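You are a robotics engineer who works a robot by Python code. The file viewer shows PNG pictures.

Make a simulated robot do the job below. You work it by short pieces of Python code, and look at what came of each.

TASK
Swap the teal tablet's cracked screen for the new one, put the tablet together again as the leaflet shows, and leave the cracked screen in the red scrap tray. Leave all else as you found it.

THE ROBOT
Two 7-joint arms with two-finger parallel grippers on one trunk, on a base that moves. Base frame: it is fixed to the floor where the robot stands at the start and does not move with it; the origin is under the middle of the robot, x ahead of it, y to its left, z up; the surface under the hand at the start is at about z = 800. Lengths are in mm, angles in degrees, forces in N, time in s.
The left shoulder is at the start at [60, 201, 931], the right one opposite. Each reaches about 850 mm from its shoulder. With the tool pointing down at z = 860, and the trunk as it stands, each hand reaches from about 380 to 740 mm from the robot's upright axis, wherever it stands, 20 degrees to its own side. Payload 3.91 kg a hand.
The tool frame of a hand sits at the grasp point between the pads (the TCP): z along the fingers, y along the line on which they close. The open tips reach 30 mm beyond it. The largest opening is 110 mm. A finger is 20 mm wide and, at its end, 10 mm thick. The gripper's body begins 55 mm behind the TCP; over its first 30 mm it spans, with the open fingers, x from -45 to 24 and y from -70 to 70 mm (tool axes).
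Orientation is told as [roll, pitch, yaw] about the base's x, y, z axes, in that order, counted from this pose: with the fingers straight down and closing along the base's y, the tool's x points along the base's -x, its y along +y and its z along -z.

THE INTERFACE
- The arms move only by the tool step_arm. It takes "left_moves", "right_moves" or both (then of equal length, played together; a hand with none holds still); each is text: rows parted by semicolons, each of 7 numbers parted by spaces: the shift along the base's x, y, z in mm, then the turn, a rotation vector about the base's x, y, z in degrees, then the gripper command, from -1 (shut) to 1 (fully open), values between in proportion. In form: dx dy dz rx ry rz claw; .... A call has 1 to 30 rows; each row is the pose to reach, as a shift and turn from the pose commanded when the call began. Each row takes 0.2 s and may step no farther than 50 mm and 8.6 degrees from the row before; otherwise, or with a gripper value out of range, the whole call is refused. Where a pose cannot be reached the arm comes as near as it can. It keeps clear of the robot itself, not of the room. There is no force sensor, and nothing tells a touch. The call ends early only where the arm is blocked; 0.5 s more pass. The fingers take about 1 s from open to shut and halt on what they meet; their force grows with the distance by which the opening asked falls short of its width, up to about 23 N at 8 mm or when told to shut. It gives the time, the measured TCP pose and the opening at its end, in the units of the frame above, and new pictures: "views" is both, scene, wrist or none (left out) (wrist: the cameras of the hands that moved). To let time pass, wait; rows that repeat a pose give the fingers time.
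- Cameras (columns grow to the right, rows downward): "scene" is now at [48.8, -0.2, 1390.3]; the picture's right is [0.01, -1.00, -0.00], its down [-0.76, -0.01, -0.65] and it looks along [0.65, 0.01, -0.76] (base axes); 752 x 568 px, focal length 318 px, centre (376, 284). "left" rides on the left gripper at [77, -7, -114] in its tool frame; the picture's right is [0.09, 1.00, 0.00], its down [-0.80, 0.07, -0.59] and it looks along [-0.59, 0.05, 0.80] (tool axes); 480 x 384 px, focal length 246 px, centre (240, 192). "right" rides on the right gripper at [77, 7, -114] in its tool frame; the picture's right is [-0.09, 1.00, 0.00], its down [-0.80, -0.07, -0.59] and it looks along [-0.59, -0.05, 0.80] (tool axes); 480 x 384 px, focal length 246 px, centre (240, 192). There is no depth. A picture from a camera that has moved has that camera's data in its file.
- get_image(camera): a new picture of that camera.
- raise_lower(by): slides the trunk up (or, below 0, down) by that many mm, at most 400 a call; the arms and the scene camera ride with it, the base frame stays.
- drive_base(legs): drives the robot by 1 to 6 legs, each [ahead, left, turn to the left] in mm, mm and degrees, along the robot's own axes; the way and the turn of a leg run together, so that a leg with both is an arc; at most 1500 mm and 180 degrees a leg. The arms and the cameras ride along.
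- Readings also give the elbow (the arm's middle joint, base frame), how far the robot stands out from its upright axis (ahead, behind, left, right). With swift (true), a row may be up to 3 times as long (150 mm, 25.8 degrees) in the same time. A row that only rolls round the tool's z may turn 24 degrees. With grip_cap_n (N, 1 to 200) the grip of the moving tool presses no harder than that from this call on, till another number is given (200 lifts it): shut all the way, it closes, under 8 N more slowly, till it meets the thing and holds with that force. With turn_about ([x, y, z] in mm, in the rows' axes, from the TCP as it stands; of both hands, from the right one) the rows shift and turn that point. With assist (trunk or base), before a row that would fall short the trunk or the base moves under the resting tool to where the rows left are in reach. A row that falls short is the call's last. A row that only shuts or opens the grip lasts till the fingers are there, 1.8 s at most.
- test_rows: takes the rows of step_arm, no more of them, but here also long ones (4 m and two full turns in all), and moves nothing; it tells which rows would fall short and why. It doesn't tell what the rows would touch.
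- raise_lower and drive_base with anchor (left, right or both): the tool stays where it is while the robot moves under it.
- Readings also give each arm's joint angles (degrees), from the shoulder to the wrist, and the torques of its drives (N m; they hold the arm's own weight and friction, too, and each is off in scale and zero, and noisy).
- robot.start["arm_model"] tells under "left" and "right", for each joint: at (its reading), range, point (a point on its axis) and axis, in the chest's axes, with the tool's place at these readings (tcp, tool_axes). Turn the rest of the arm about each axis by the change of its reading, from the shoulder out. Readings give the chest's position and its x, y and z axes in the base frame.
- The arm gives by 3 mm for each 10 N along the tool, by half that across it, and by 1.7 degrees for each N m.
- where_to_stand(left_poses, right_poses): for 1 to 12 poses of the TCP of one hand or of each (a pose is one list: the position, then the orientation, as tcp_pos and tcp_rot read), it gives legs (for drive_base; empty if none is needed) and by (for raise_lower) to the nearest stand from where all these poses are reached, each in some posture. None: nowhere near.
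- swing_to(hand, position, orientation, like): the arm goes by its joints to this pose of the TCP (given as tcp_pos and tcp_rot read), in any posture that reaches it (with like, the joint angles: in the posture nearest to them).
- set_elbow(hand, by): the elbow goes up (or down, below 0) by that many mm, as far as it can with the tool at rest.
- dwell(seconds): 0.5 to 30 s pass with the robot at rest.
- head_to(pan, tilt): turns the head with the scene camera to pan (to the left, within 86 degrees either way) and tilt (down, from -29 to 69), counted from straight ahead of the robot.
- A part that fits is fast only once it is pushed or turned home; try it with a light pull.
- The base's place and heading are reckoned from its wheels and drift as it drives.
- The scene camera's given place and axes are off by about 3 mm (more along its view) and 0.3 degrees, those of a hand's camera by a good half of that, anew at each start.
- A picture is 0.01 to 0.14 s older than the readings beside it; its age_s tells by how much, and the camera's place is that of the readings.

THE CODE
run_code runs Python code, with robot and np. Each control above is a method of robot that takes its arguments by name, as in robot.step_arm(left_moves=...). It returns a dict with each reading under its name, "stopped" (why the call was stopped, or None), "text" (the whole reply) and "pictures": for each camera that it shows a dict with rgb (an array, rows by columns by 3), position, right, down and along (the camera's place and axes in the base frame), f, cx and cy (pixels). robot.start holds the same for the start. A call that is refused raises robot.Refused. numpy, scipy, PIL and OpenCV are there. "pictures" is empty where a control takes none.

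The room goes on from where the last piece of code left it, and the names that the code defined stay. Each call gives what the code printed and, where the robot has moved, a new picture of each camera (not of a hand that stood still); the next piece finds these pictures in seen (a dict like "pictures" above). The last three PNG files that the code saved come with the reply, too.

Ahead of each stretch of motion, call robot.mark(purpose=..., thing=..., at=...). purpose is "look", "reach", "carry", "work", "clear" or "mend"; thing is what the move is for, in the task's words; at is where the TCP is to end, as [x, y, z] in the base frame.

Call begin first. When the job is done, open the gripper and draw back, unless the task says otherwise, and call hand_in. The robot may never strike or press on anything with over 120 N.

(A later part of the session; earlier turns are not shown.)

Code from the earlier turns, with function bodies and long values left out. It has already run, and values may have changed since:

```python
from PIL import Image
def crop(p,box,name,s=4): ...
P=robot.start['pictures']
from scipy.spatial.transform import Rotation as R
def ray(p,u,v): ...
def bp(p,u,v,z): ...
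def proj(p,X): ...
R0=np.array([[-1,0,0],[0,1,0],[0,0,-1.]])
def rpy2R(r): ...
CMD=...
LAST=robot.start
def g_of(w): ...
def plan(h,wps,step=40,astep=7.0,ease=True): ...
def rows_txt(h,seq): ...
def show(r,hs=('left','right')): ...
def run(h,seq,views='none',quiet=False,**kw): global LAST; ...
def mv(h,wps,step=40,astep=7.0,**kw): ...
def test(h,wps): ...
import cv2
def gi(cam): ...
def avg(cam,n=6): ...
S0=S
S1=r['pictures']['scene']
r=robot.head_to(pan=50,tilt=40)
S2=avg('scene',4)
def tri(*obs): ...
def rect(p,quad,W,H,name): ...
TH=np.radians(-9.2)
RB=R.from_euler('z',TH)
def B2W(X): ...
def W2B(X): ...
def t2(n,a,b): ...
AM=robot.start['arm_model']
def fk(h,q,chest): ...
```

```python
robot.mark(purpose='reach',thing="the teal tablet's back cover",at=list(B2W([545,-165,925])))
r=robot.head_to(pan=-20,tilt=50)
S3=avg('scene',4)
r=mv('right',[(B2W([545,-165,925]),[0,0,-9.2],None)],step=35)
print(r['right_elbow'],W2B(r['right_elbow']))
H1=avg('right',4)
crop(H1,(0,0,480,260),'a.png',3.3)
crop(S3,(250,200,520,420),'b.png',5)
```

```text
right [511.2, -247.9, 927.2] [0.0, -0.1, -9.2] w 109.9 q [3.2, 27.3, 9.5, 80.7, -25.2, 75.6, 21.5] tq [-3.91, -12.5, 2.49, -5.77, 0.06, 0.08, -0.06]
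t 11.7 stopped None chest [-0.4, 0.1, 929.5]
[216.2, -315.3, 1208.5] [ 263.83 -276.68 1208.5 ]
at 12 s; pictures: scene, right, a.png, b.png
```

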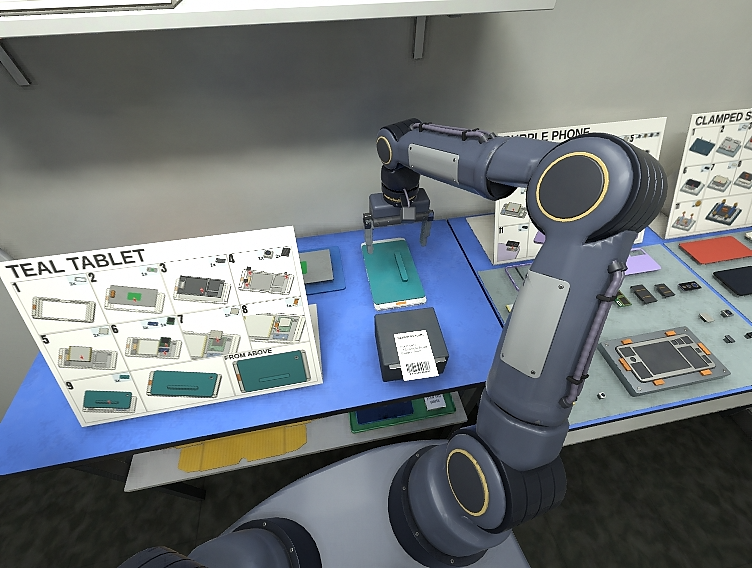

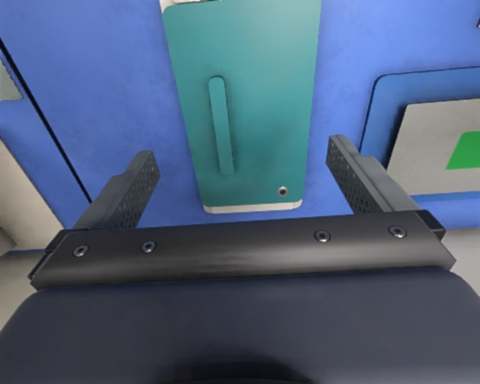

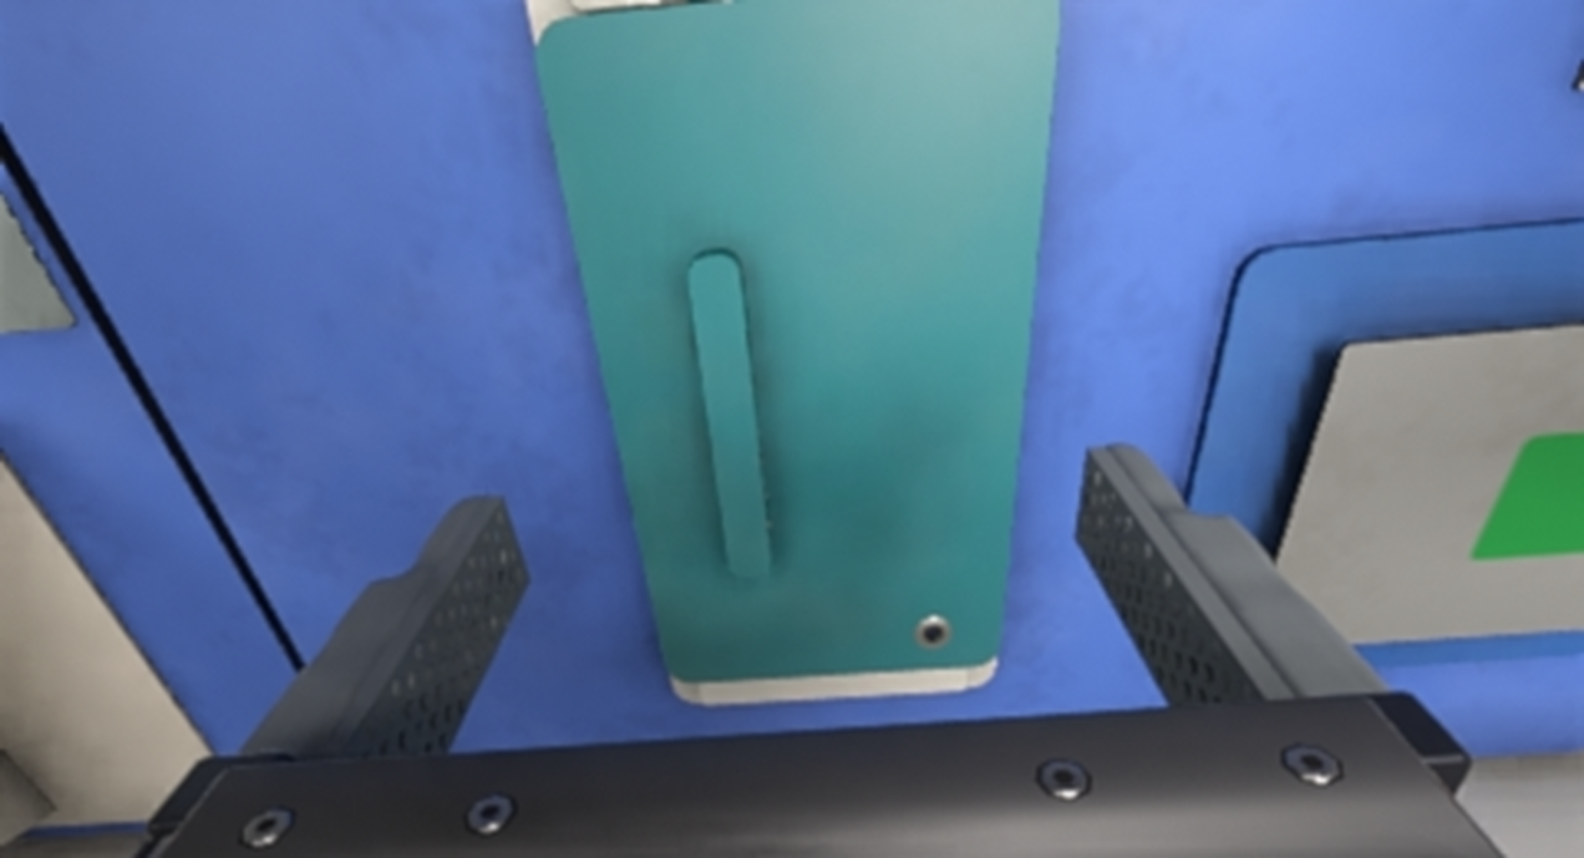

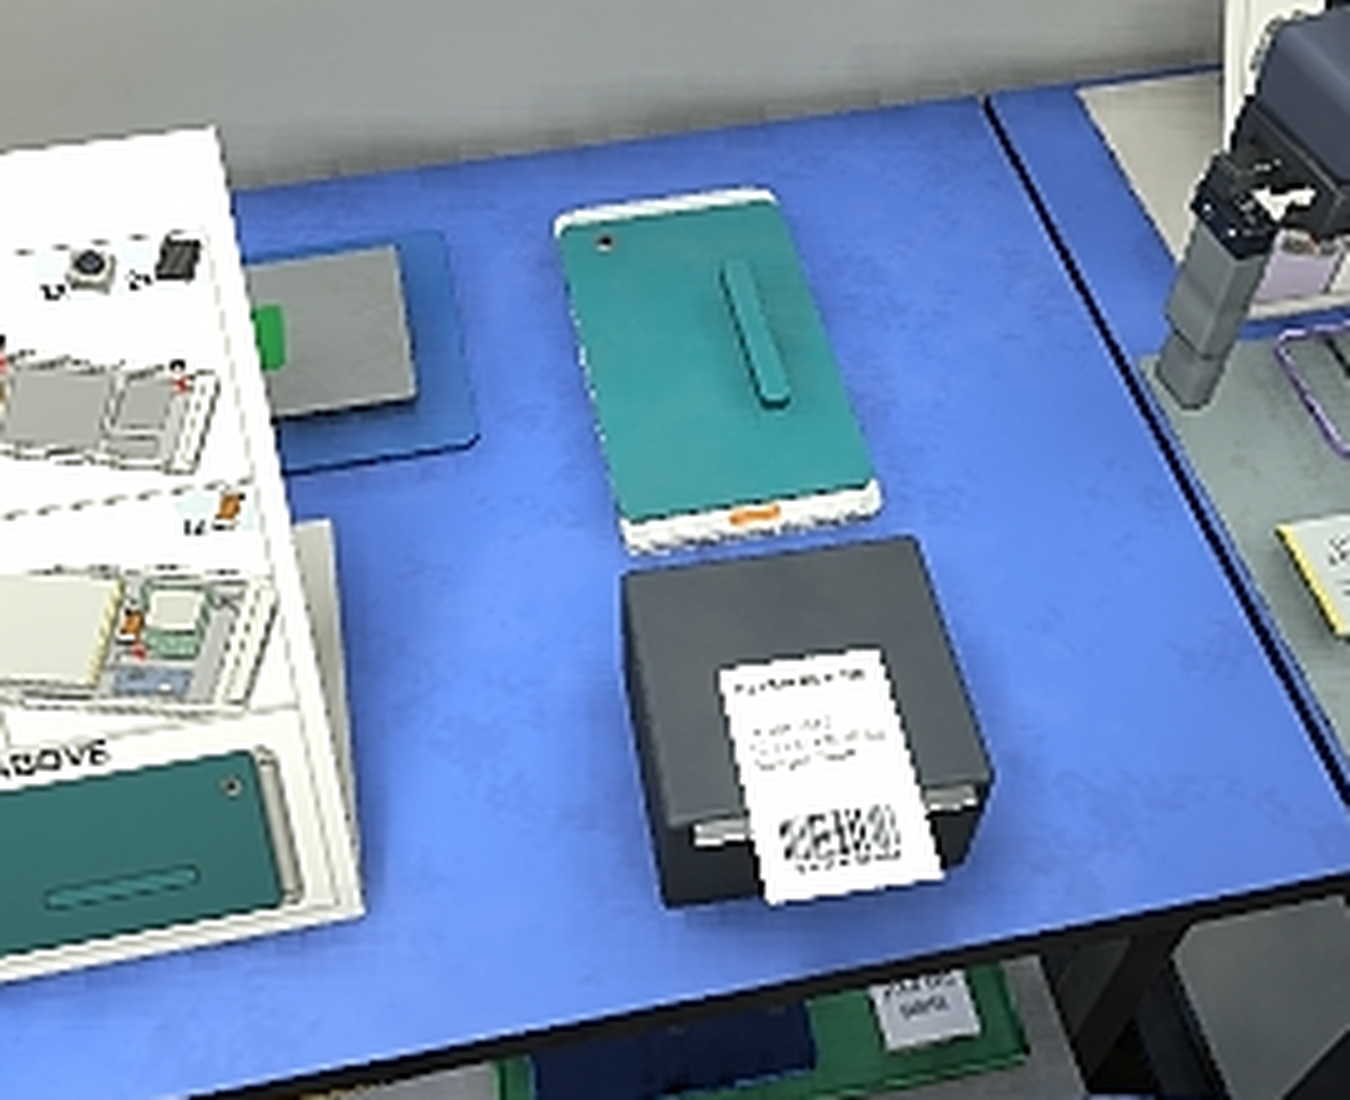

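```python
from PIL import ImageDraw
def ortho(p,z,Xr,Yr,s=5,name=None,grid=10,T=None,gain=1.0):
    """top view in bench frame; up = +X, left = +Y. T: optional function local->world"""
    T=T or B2W
    Xs=Xr[1]-(np.arange(int((Xr[1]-Xr[0])*s))+.5)/s; Ys=Yr[1]-(np.arange(int((Yr[1]-Yr[0])*s))+.5)/s
    XX,YY=np.meshgrid(Xs,Ys,indexing='ij')
    W=T(np.stack([XX.ravel(),YY.ravel(),np.full(XX.size,float(z))],1))
    uv=proj(p,W).reshape(XX.shape+(2,)).astype(np.float32)-0.5
    im=cv2.remap(np.asarray(p['rgb']).astype(np.float32),uv[...,0],uv[...,1],cv2.INTER_CUBIC)
    if name is None: return im
    I=Image.fromarray(np.clip(im*gain,0,255).astype(np.uint8)); d=ImageDraw.Draw(I,'RGBA')
    if grid:
        for X in np.arange(np.ceil(Xr[0]/grid)*grid,Xr[1],grid):
            v=(Xr[1]-X)*s; d.line([(0,v),(I.width,v)],fill=(255,0,0,50)); d.text((2,v-10),'%g'%X,fill=(255,255,0,255))
        for Y in np.arange(np.ceil(Yr[0]/grid)*grid,Yr[1],grid):
            u=(Yr[1]-Y)*s; d.line([(u,0),(u,I.height)],fill=(255,0,0,50)); d.text((u+2,2),'%g'%Y,fill=(255,255,0,255))
    I.save(name); return I
print(H1['position'],W2B(H1['position']))
for n,h,s in [('lens',(933,631),(604,241)),('scr near',(1343,344),(416,398)),('ribnear',(714,252),(775,397)),('ribfar',(750,578),(735,258))]:
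    X,e=tri((H1,h[0]/3.3,h[1]/3.3),(S3,250+s[0]/5,200+s[1]/5)); print(n,W2B(X),e)
ortho(H1,812,(440,700),(-240,80),4,'a.png')
# fingertip check
def tool2w(h,r,pt):
    return np.array(r[h+'_tcp_pos'])+(rpy2R(r[h+'_tcp_rot']).as_matrix()@R0@np.array(pt,float).T).T
for pt in ([10,55,30],[-10,55,30],[10,-55,30],[-10,-55,30]):
    print(pt,proj(H1,tool2w('right',r,pt))*3.3)
```

```text
[ 435.6 -228.4 1040.2] [ 466.51 -155.82 1040.2 ]
lens [ 639.4  -120.63  813.96] [[1.2, 1.6], [0.6, 0.7]]
scr near [547.99 -13.02 817.99] [[0.9, 1.0], [0.3, 0.4]]
ribnear [ 507.27 -177.11  830.61] [[1.5, 0.3], [0.5, 0.0]]
ribfar [ 599.66 -179.7   830.87] [[1.0, 0.4], [0.4, 0.1]]
[10, 55, 30] [1077.95  450.62]
[-10, 55, 30] [1066.05  542.84]
[10, -55, 30] [506.26 496.97]
[-10, -55, 30] [534.55 582.78]
at 12 s; pictures: a.png
```

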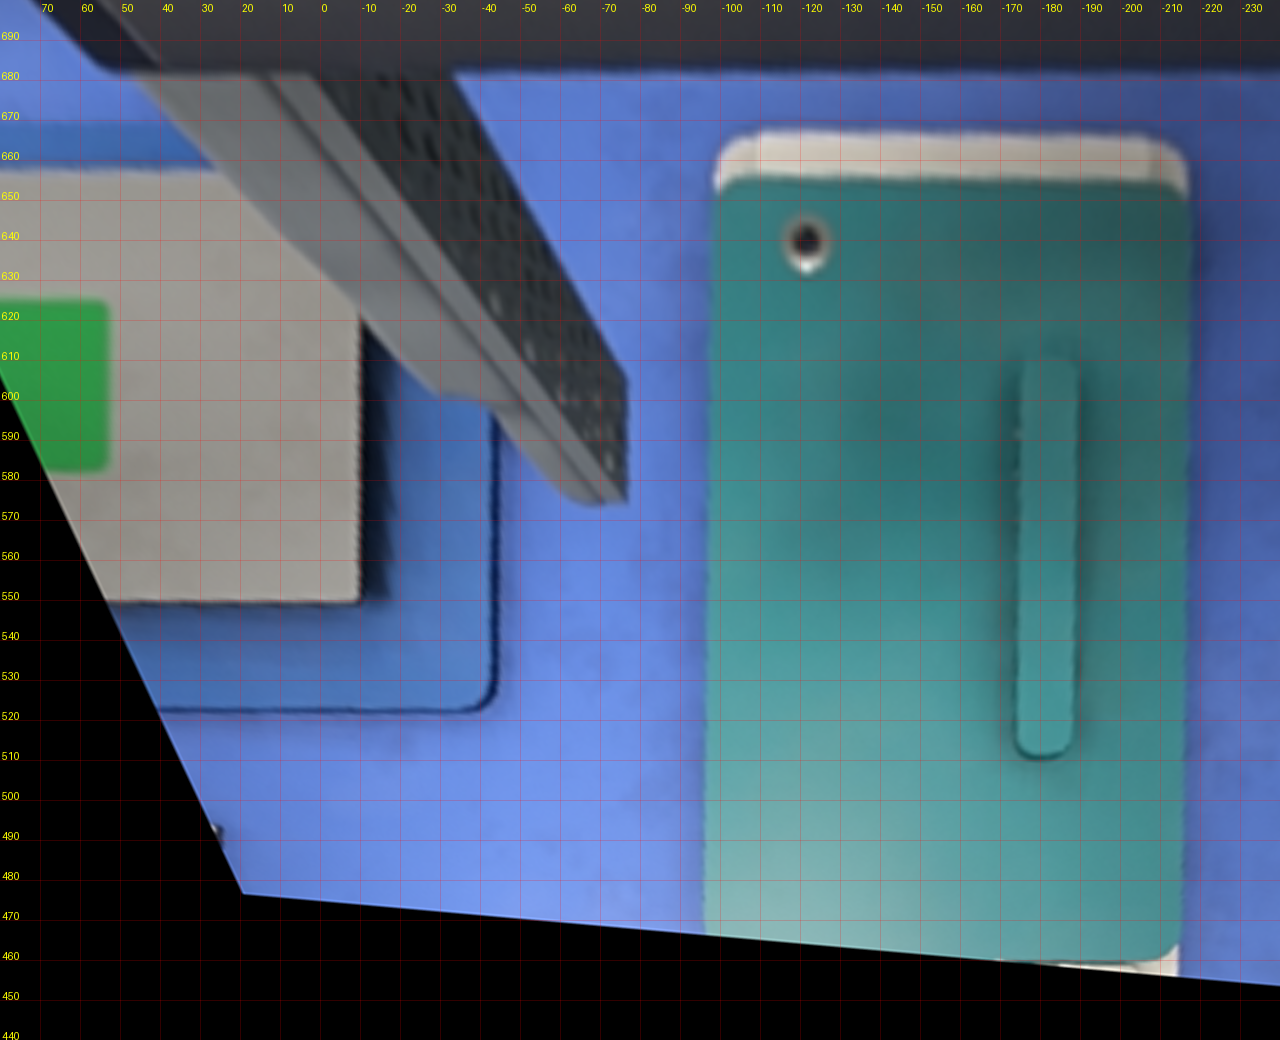

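```python
def sync(h,r=None):
    r=r or LAST
    CMD[h]['p']=np.array(r[h+'_tcp_pos'],float); CMD[h]['r']=rpy2R(r[h+'_tcp_rot'])
sync('right'); sync('left')
def pose(h,r=None):
    r=r or LAST
    return W2B(r[h+'_tcp_pos']),np.array(r[h+'_tcp_rot'])+[0,0,9.2],r[h+'_width']
robot.mark(purpose='reach',thing="the rib of the tablet's back cover",at=list(B2W([555,-180,850])))
r=mv('right',[(B2W([555,-180,874]),[0,0,-9.6],g_of(44),4)],step=25)
print(pose('right'))
H2=avg('right',4)
crop(H2,(0,0,480,260),'a.png',3.3)
ortho(H2,816,(460,680),(-240,-60),5,'b.png')
```

```text
right [518.8, -267.5, 872.2] [-0.1, 0.2, -9.7] w 44.0 q [6.6, 31.3, 7.7, 83.1, -26.0, 68.2, 20.0] tq [-4.24, -13.5, 2.46, -5.19, -0.07, -0.15, -0.07]
t 13.0 stopped None chest [-0.3, 0.0, 929.5]
(array([ 554.89, -181.11,  872.2 ]), array([-0.1,  0.2, -0.5]), 44.0)
at 13 s; pictures: scene, right, a.png, b.png
```

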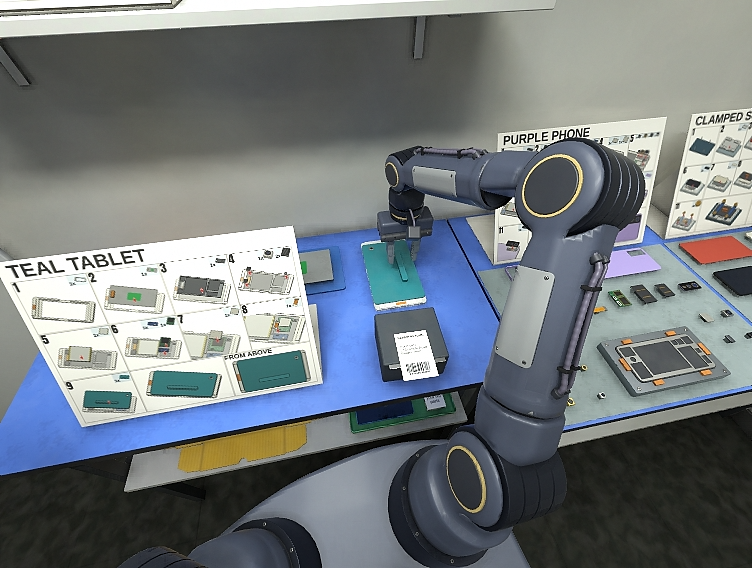

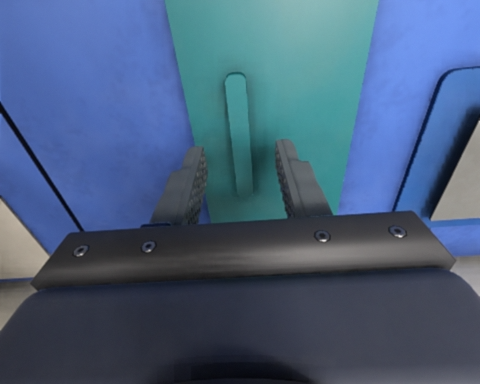

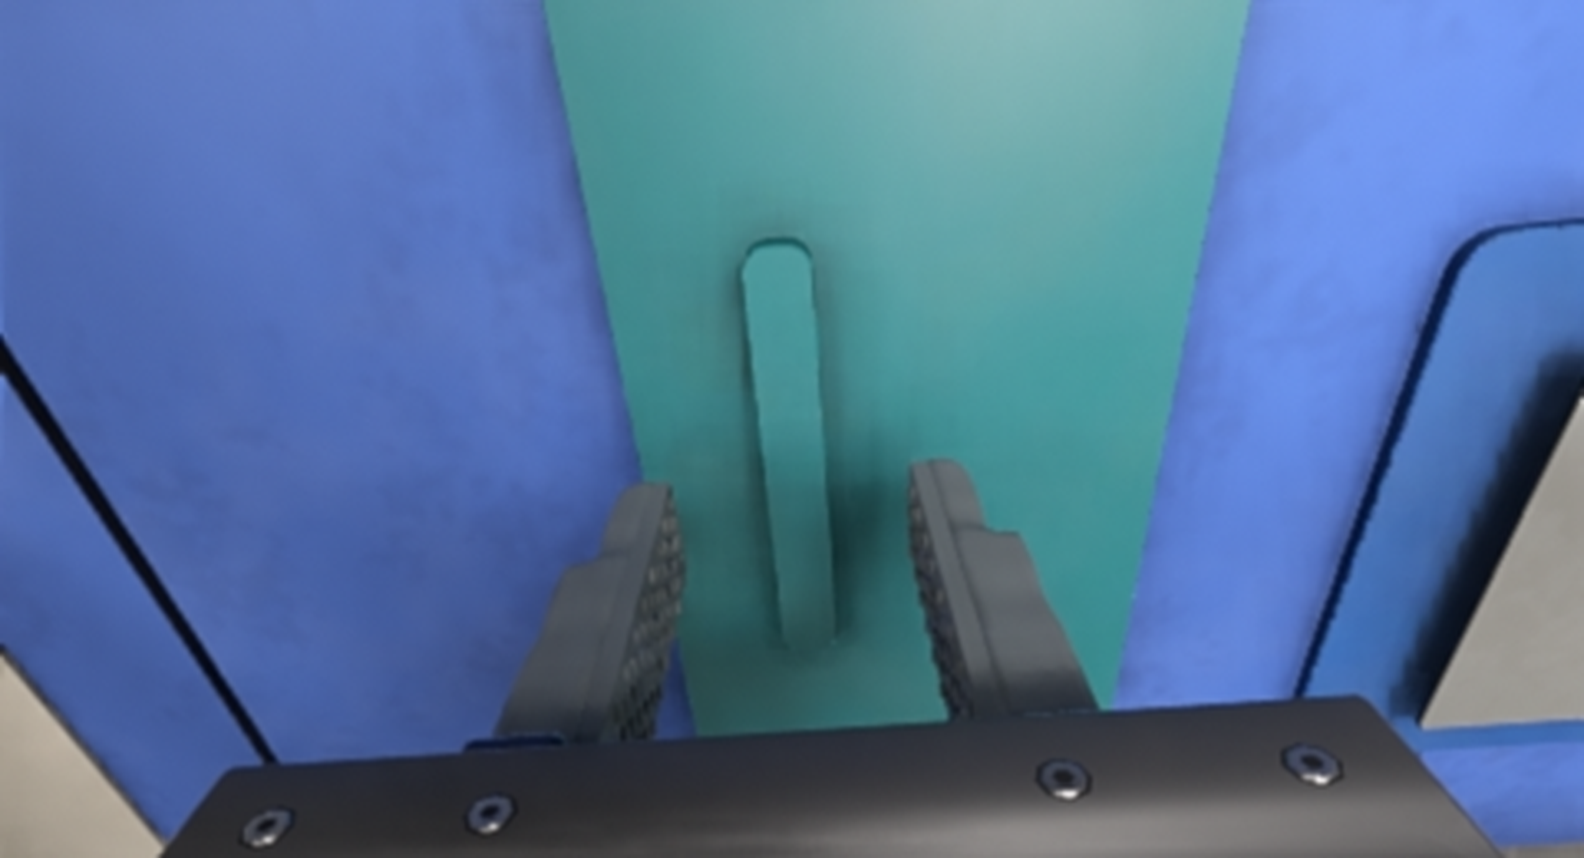

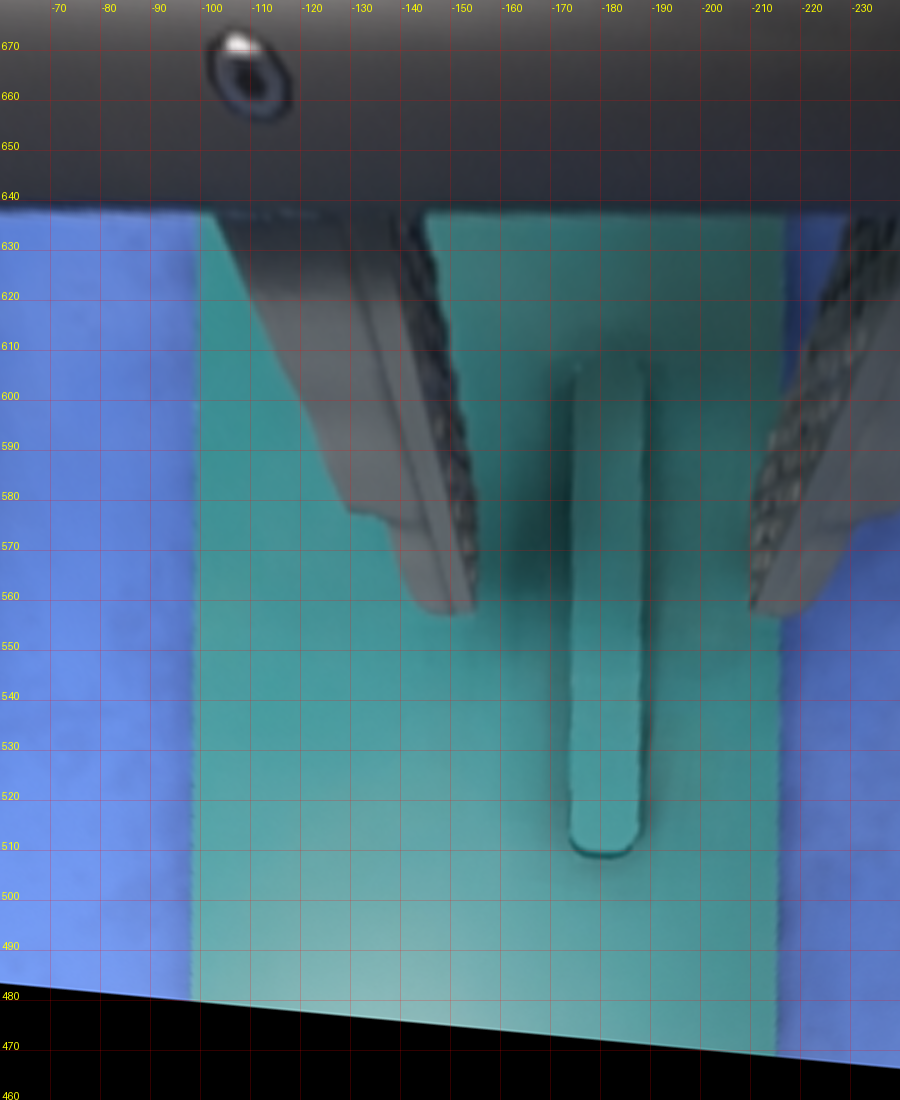

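```python
from scipy.ndimage import gaussian_filter1d, map_coordinates
def samp(p,Wpts):
    uv=proj(p,Wpts)-0.5
    im=np.asarray(p['rgb']).astype(float)
    return np.stack([map_coordinates(im[...,c],[uv[...,1],uv[...,0]],order=1,mode='nearest') for c in range(3)],-1)
def edge(p,z,a,b,w=4,n=20,wt=None,T=None,sign=0,sig=0.5):
    """find the edge near segment a-b (bench XY); returns points (n,2)"""
    T=T or B2W
    a=np.array(a,float);b=np.array(b,float);d=(b-a)/np.linalg.norm(b-a);nn=np.array([-d[1],d[0]])
    ts=np.arange(-w,w+1e-6,0.1);out=[]
    L=np.linalg.norm(b-a)/n
    for s in np.linspace(0,1,n):
        c=a+(b-a)*s;prof=0
        for e in np.linspace(-L/2,L/2,5):
            q=c+e*d+ts[:,None]*nn
            prof=prof+samp(p,T(np.c_[q,np.full(len(q),z)]))/5
        g=gaussian_filter1d(prof,sig*10,axis=0,order=1,mode='nearest')
        if wt is None: m=np.linalg.norm(g,axis=1)
        else:
            m=g@np.array(wt,float); m=np.abs(m) if sign==0 else m*sign
        out.append(c+ts[np.argmax(m)]*nn)
    return np.array(out)
def fitY(pts,X0):
    k=np.polyfit(pts[:,0]-X0,pts[:,1],1)
    for _ in range(2):
        res=pts[:,1]-np.polyval(k,pts[:,0]-X0); ok=np.abs(res)<max(0.25,2*np.median(np.abs(res)))
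        k=np.polyfit(pts[ok,0]-X0,pts[ok,1],1)
    return round(k[1],2),round(np.degrees(k[0]),2),round(res[ok].std(),2)
def fitX(pts,Y0):
    a,b,c=fitY(pts[:,::-1],Y0); return a,-b,c
for z in (810,814,818):
    for p in (H1,H2):
        l=fitY(edge(p,z,(490,-97.5),(600,-98),wt=(0,1,-1)),550); rr=fitY(edge(p,z,(490,-216),(555,-216),wt=(0,1,-1)),550)
        print(z,l,rr,l[0]-rr[0],(l[0]+rr[0])/2)
for n,a,b in [('ribnear top',(714,254),(777,244)),('ribnear foot',(714,247),(777,237)),('ribfar',(750,578),(808,650))]:
    X,e=tri((H1,a[0]/3.3,a[1]/3.3),(H2,b[0]/3.3,b[1]/3.3)); print(n,W2B(X),e)
for pt in ([10,22,30],[-10,22,30],[10,-22,30],[-10,-22,30]):
    print(pt,proj(H2,tool2w('right',r,pt))*3.3)
```

```text
810 (np.float64(-96.15), np.float64(-0.7), np.float64(0.05)) (np.float64(-217.17), np.float64(-0.68), np.float64(0.06)) 121.01999999999998 -156.66
810 (np.float64(-96.08), np.float64(-0.53), np.float64(0.05)) (np.float64(-217.6), np.float64(-0.5), np.float64(0.04)) 121.52 -156.84
814 (np.float64(-97.21), np.float64(-0.71), np.float64(0.05)) (np.float64(-216.13), np.float64(-0.7), np.float64(0.06)) 118.92 -156.67
814 (np.float64(-97.85), np.float64(-0.55), np.float64(0.04)) (np.float64(-216.63), np.float64(-0.49), np.float64(0.03)) 118.78 -157.24
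818 (np.float64(-98.27), np.float64(-0.69), np.float64(0.07)) (np.float64(-215.05), np.float64(-0.65), np.float64(0.04)) 116.78000000000002 -156.66
818 (np.float64(-99.63), np.float64(-0.54), np.float64(0.04)) (np.float64(-215.66), np.float64(-0.51), np.float64(0.05)) 116.03 -157.64499999999998
ribnear top [ 510.52 -180.4   812.06] [[-0.1, -0.6], [0.2, 0.8]]
ribnear foot [ 509.48 -180.37  809.79] [[-0.1, -0.4], [0.1, 0.5]]
ribfar [ 609.32 -182.59  814.75] [[-0.0, -0.0], [0.0, -0.0]]
[10, 22, 30] [904.33 462.68]
[-10, 22, 30] [904.69 552.43]
[10, -22, 30] [677.36 480.62]
[-10, -22, 30] [693.57 567.91]
at 13 s; pictures: none, as the robot has not moved
```

```python
print(fitY(edge(H2,820,(518,-174),(595,-175),w=2),555),fitY(edge(H2,820,(518,-187.5),(595,-188),w=2),555))
print(fitY(edge(H1,820,(518,-174),(595,-175),w=2),555),fitY(edge(H1,820,(518,-187.5),(595,-188),w=2),555))
sync('right')
r=mv('right',[(B2W([557,-181,845]),[0,0,-9.8],g_of(30),4),(None,None,g_of(30),1)],step=10)
print(pose('right'))
H3=avg('right',4)
r=mv('right',[(None,None,-1)])
print(pose('right'))
H4=avg('right',4); G_cover=pose('right')
crop(H3,(100,0,400,240),'a.png',4)
crop(H4,(100,0,400,240),'b.png',4)
```

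```text
(np.float64(-174.37), np.float64(-0.49), np.float64(0.11)) (np.float64(-187.82), np.float64(-0.53), np.float64(0.07))
(np.float64(-174.16), np.float64(-0.58), np.float64(0.08)) (np.float64(-187.52), np.float64(-0.83), np.float64(0.09))
right [522.1, -267.2, 846.9] [-0.1, 0.5, -9.7] w 29.6 q [7.2, 33.6, 6.9, 84.3, -26.7, 64.7, 20.4] tq [-4.94, -13.64, 2.73, -4.54, -0.02, 0.0, -0.03]
t 14.2 stopped None chest [-0.3, 0.1, 929.5]
(array([ 558.1 , -180.29,  846.9 ]), array([-0.1,  0.5, -0.5]), 29.6)
right [521.9, -267.7, 847.3] [-0.3, -0.1, -9.6] w 13.2 q [7.1, 33.4, 6.9, 84.6, -26.9, 64.2, 20.5] tq [-4.58, -12.89, 2.42, -5.12, -0.13, 0.04, -0.04]
t 15.0 stopped None chest [-0.3, 0.1, 929.5]
(array([ 557.99, -180.81,  847.3 ]), array([-0.3, -0.1, -0.4]), 13.2)
at 15 s; pictures: scene, right, a.png, b.png
```

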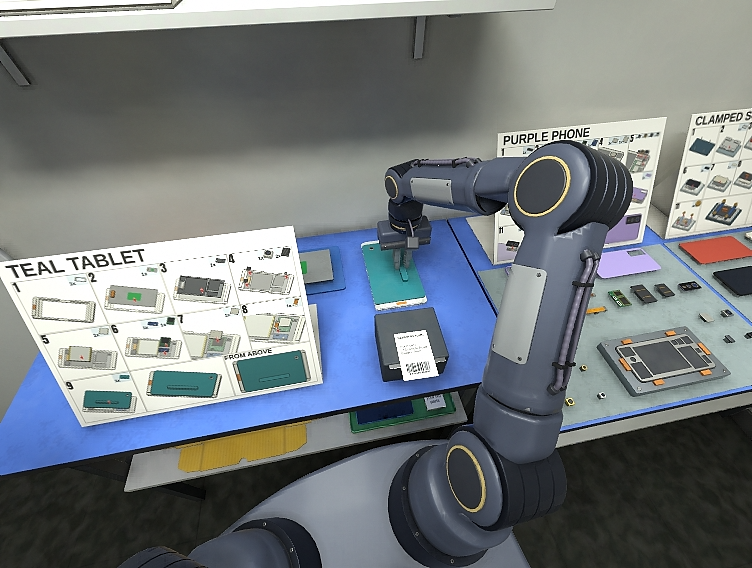

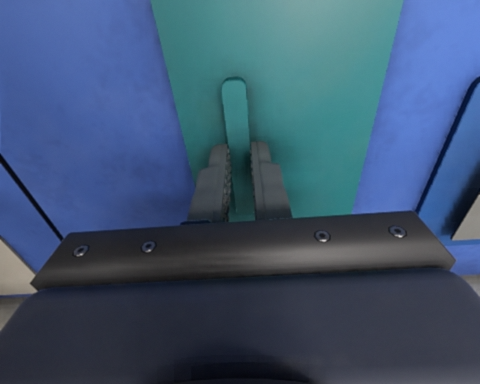

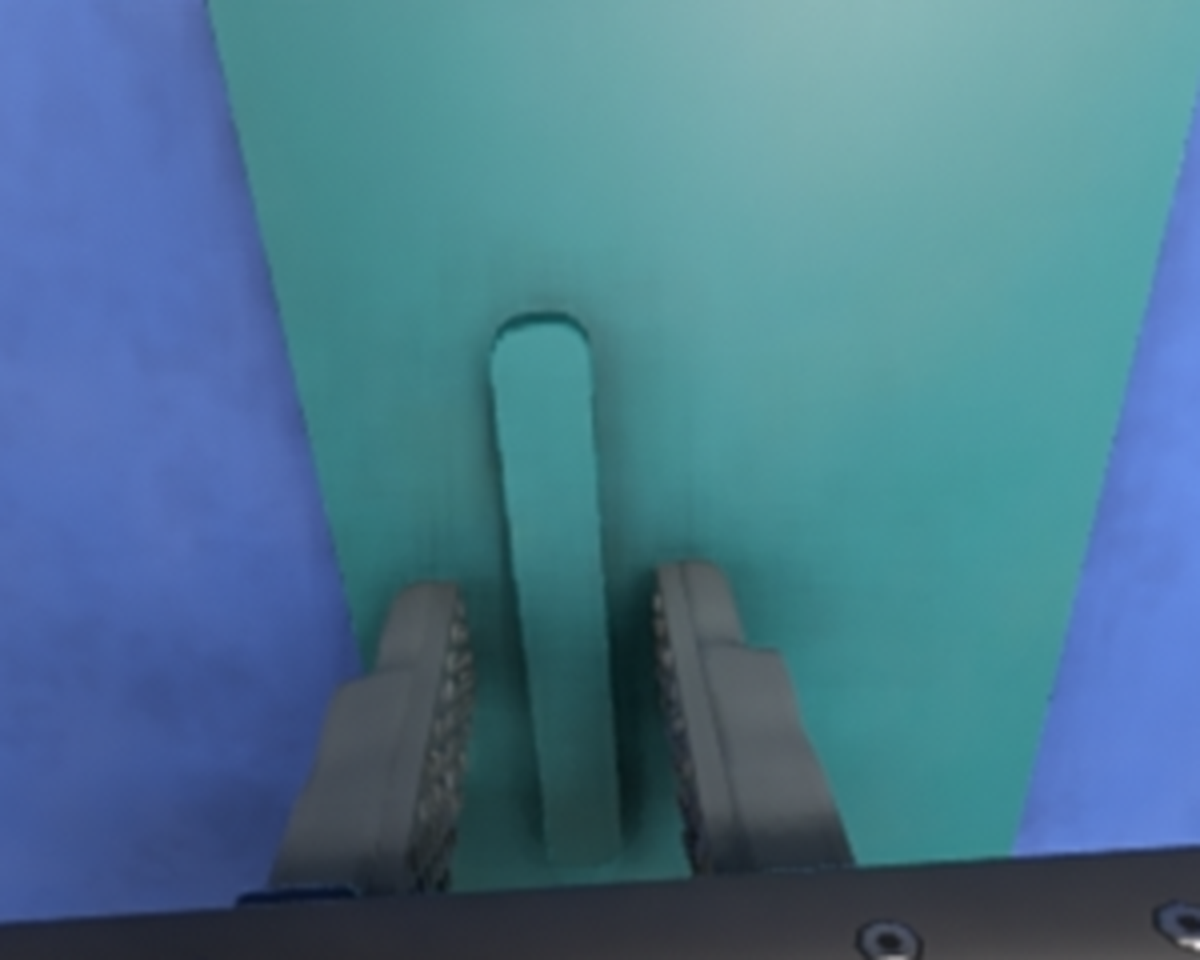

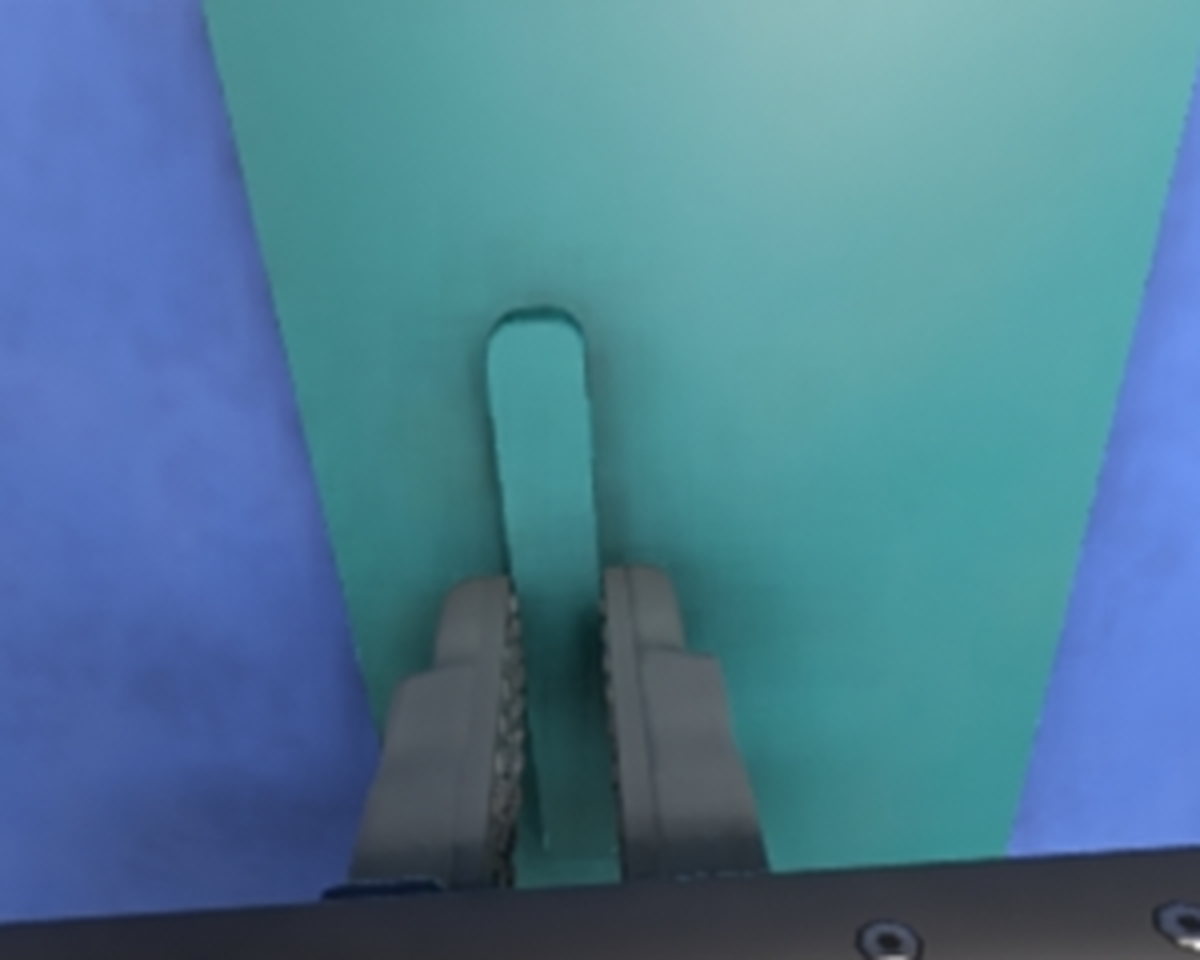

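```python
LOG=[]
def log(h):
    d=W2B(np.array(LAST[h+'_tcp_pos'])-CMD[h]['p']); e=W2B((rpy2R(LAST[h+'_tcp_rot'])*CMD[h]['r'].inv()).as_rotvec(degrees=True))
    LOG.append((h,d,e)); print(h,'cmd',W2B(CMD[h]['p']),'meas-cmd',d,'rot',e)
log('right')
Sa=avg('scene',6)
robot.mark(purpose='work',thing="the tablet's back cover",at=list(CMD['right']['p']+[0,0,8]))
r=mv('right',[(CMD['right']['p']+[0,0,8],None,None,4)])
log('right')
Sb=avg('scene',6); H5=avg('right',4)
def side(ps,box,s,name):
    ims=[Image.fromarray(np.clip(p['rgb'],0,255).astype(np.uint8)).crop(box) for p in ps]
    ims=[i.resize((int(i.width*s),int(i.height*s)),Image.LANCZOS) for i in ims]
    o=Image.new('RGB',(sum(i.width for i in ims),ims[0].height))
    for k,i in enumerate(ims): o.paste(i,(k*i.width,0))
    o.save(name)
side([Sa,Sb],(350,225,440,320),9,'a.png')
```

```text
right cmd [ 557. -181.  845.] meas-cmd [0.99 0.19 2.3 ] rot [-0.3 -0.1  0.2]
right [521.5, -267.6, 854.6] [-0.2, -0.1, -9.5] w 13.2 q [6.9, 32.6, 7.1, 84.2, -26.5, 65.3, 20.2] tq [-5.66, -14.06, 3.17, -5.82, -0.01, -0.14, 0.0]
t 16.4 stopped None chest [-0.2, -0.1, 929.5]
right cmd [ 557. -181.  853.] meas-cmd [0.58 0.22 1.6 ] rot [-0.2 -0.1  0.3]
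at 16 s; pictures: scene, right, a.png
```

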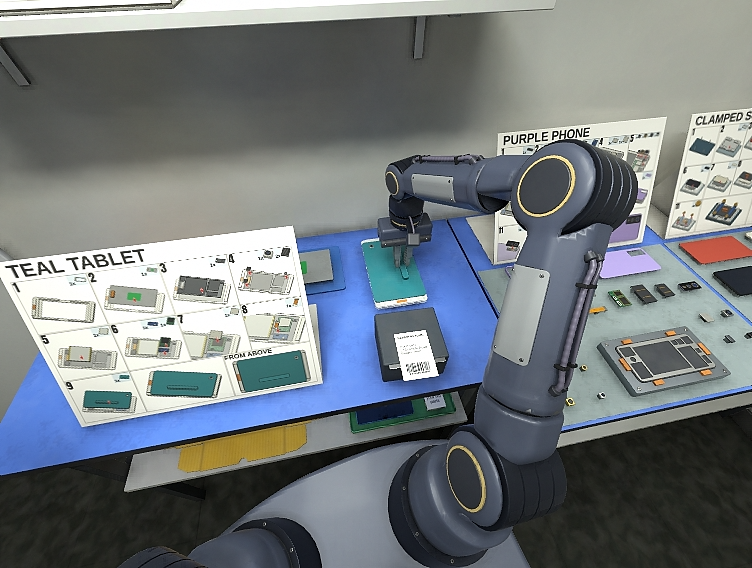

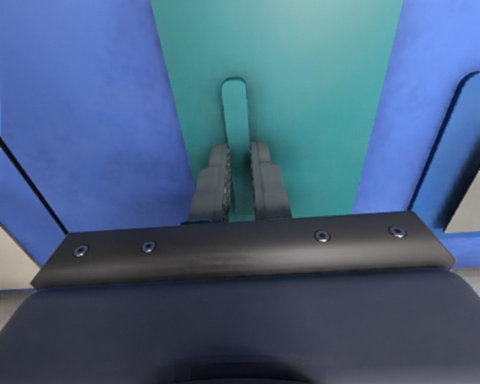

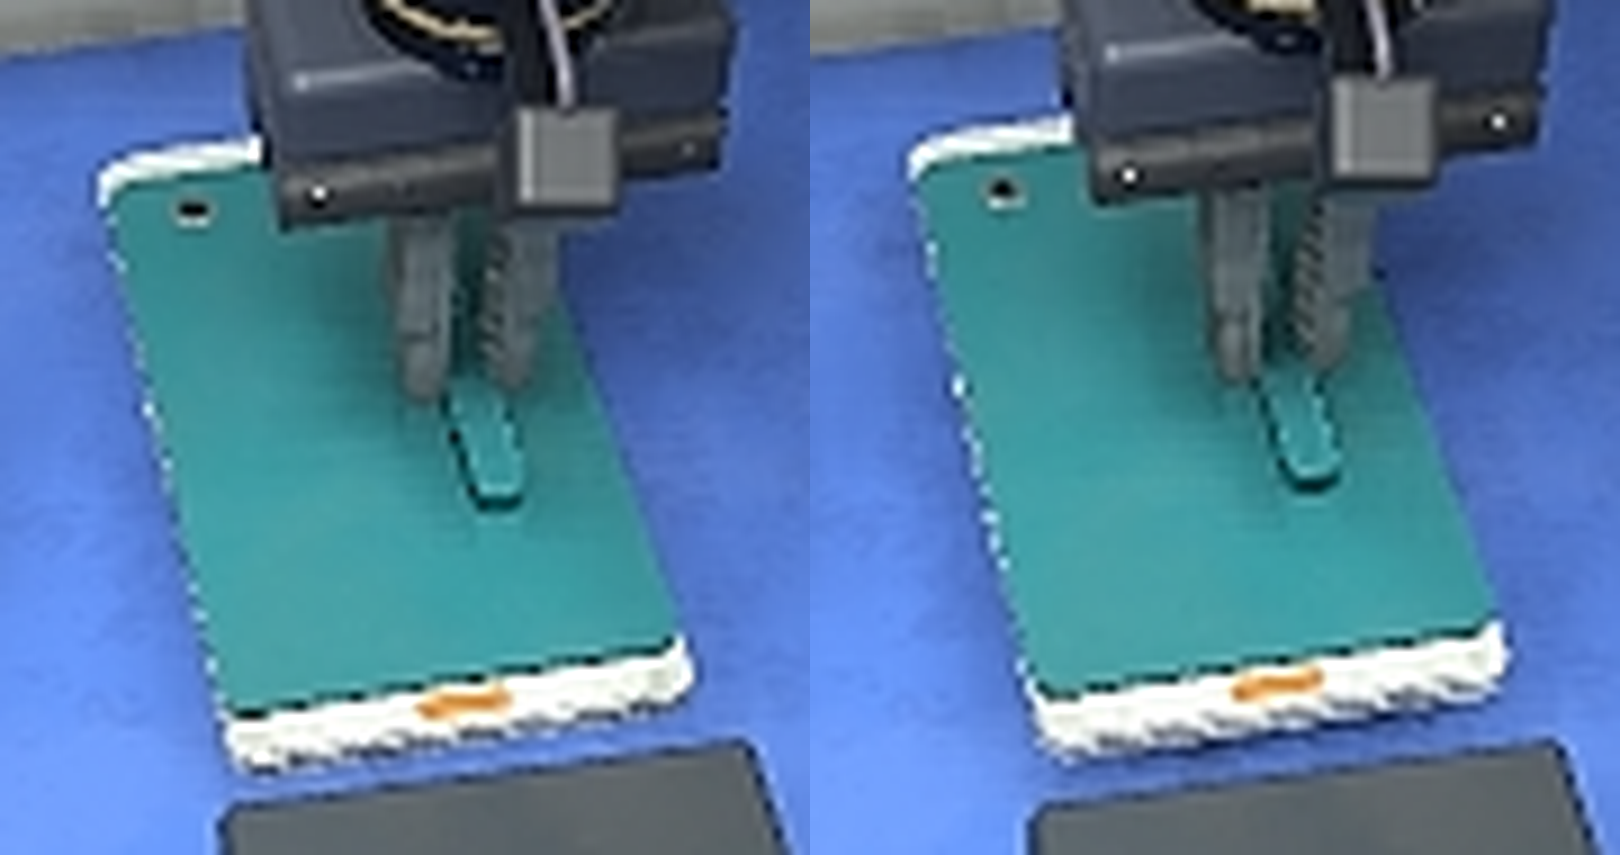

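```python
PL,PR=P['left'],P['right']
crop(PL,(0,0,200,220),'a.png',5)
crop(PR,(280,0,480,220),'b.png',5)
crop(H1,(150,0,330,30),'c.png',8)
```

```text
at 16 s; pictures: a.png, b.png, c.png
```

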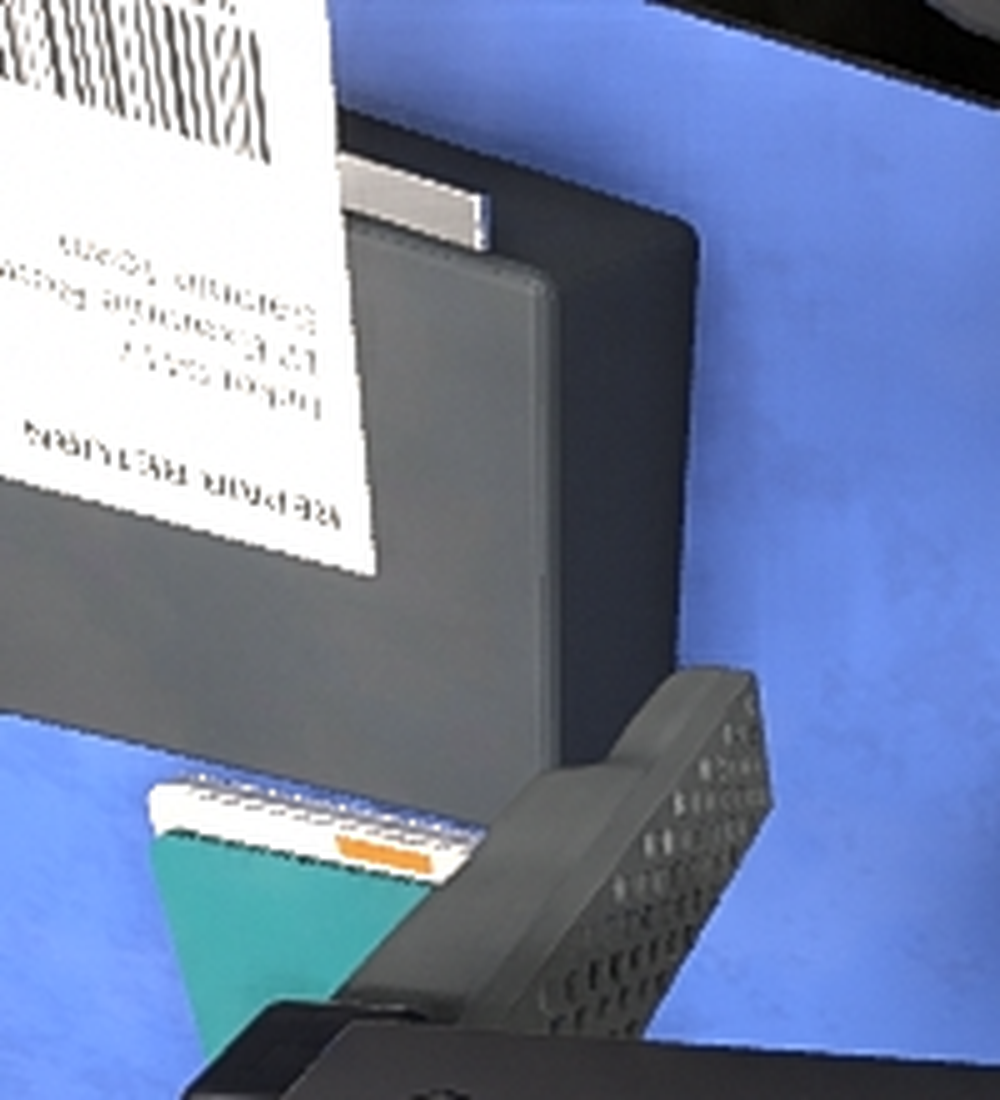

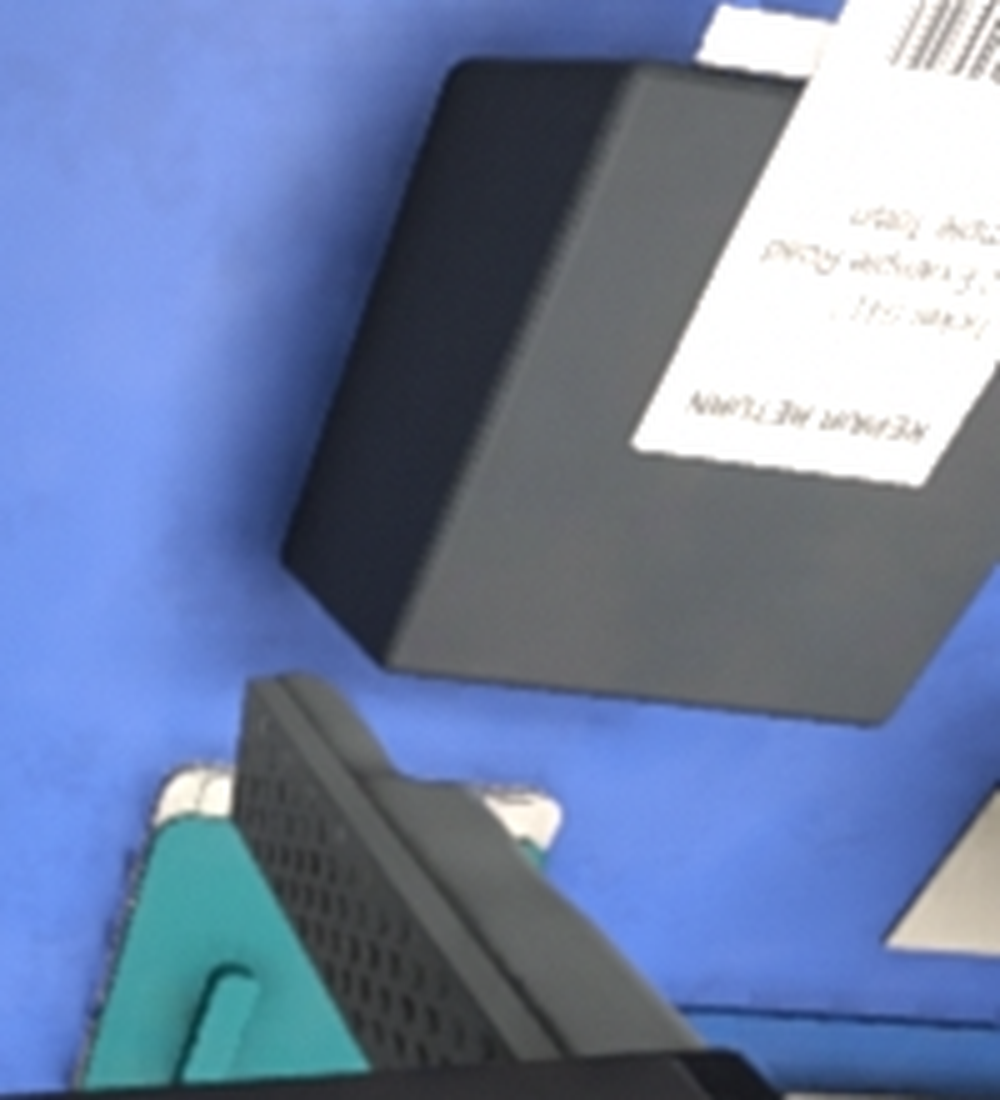

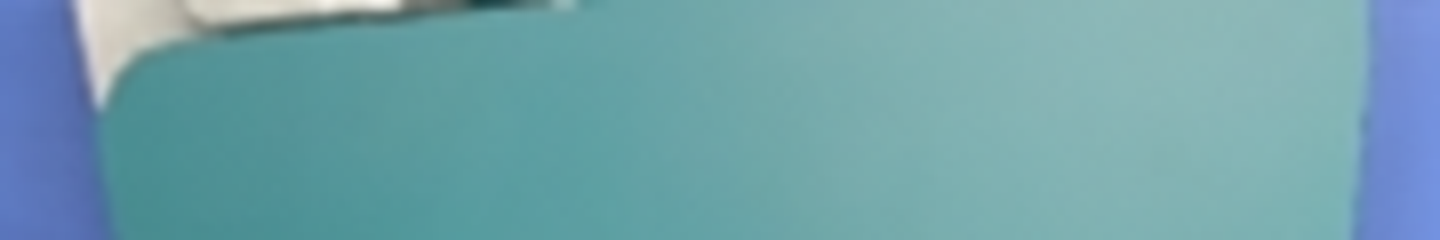

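```python
def T3(n,*obs):
    X,e=tri(*obs); print(n,W2B(X),e); return W2B(X)
T3('label far-left',(PL,376/5,577/5),(PR,280+922/5,488/5),(S3,250+719/5,200+667/5))
T3('printer BL',(PR,280+885/5,725/5),(S3,250+622/5,200+575/5))
T3('printer BR',(PR,280+387/5,668/5),(S3,250+917/5,200+536/5))
T3('frame near right',(PL,150/5,790/5),(PR,280+165/5,775/5),(S3,250+878/5,200+503/5))
T3('orange',(PL,385/5,857/5),(S3,250+755/5,200+517/5))
T3('leaflet foot',(PR,280+886/5,946/5),(S3,250+330/5,200+520/5))
print(W2B(bp(PR,280+283/5,555/5,800)),W2B(bp(PR,280+886/5,946/5,801)))
T3('leaf TR',(S3,250+215/5,200+128/5),(S2,717,391),(S1,28,404.3))
ortho(PL,812,(420,520),(-240,-100),8,'a.png')
def RBr(yaw,lean=0,roll=0):
    "tool orientation: bench yaw, lean = hand leans back toward its camera side, roll about its own forward axis"
    return R.from_euler('z',yaw-9.2,degrees=True)*R.from_euler('y',-lean,degrees=True)*R.from_euler('x',roll,degrees=True)
def tcp_for(tipB,rot,off=(0,0,30)):
    return B2W(tipB)-rot.as_matrix()@R0@np.array(off,float)
rot=RBr(-45,25); print(rot.as_euler('xyz',degrees=True), rot.as_matrix()@R0)
rl=RBr(0,40)
print(test('left',[(B2W([310,250,1000]),rl,None),(B2W([330,-20,1000]),RBr(-30,25),None),(tcp_for([450,-140,850],rot),rot,None),(tcp_for([450,-140,812],rot),rot,None)]))
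```

```text
label far-left [ 341.6  -108.9   877.63] [[-1.2, 2.4], [-0.2, -0.1], [-0.2, 1.3]]
printer BL [392.76 -82.48 874.81] [[0.0, 0.4], [0.1, 0.2]]
printer BR [ 386.92 -200.18  877.21] [[0.1, 0.9], [0.2, 0.4]]
frame near right [ 452.81 -214.26  805.02] [[0.3, 1.9], [0.3, 1.0], [0.8, 1.6]]
orange [ 456.15 -155.77  808.16] [[-0.0, 1.2], [0.2, 0.7]]
leaflet foot [495.64  33.81 804.88] [[-0.0, -0.3], [-0.0, -0.2]]
[ 386.87 -198.1   800.  ] [498.66  38.6  801.  ]
leaf TR [ 469.32   37.29 1055.1 ] [[-0.3, -0.5], [-2.7, 3.4], [-2.8, -2.5]]
[  0.  -25.  -54.2] [[-0.53  0.81  0.25]
 [ 0.74  0.58 -0.34]
 [-0.42  0.   -0.91]]
every row is in reach
at 16 s; pictures: scene, a.png
```

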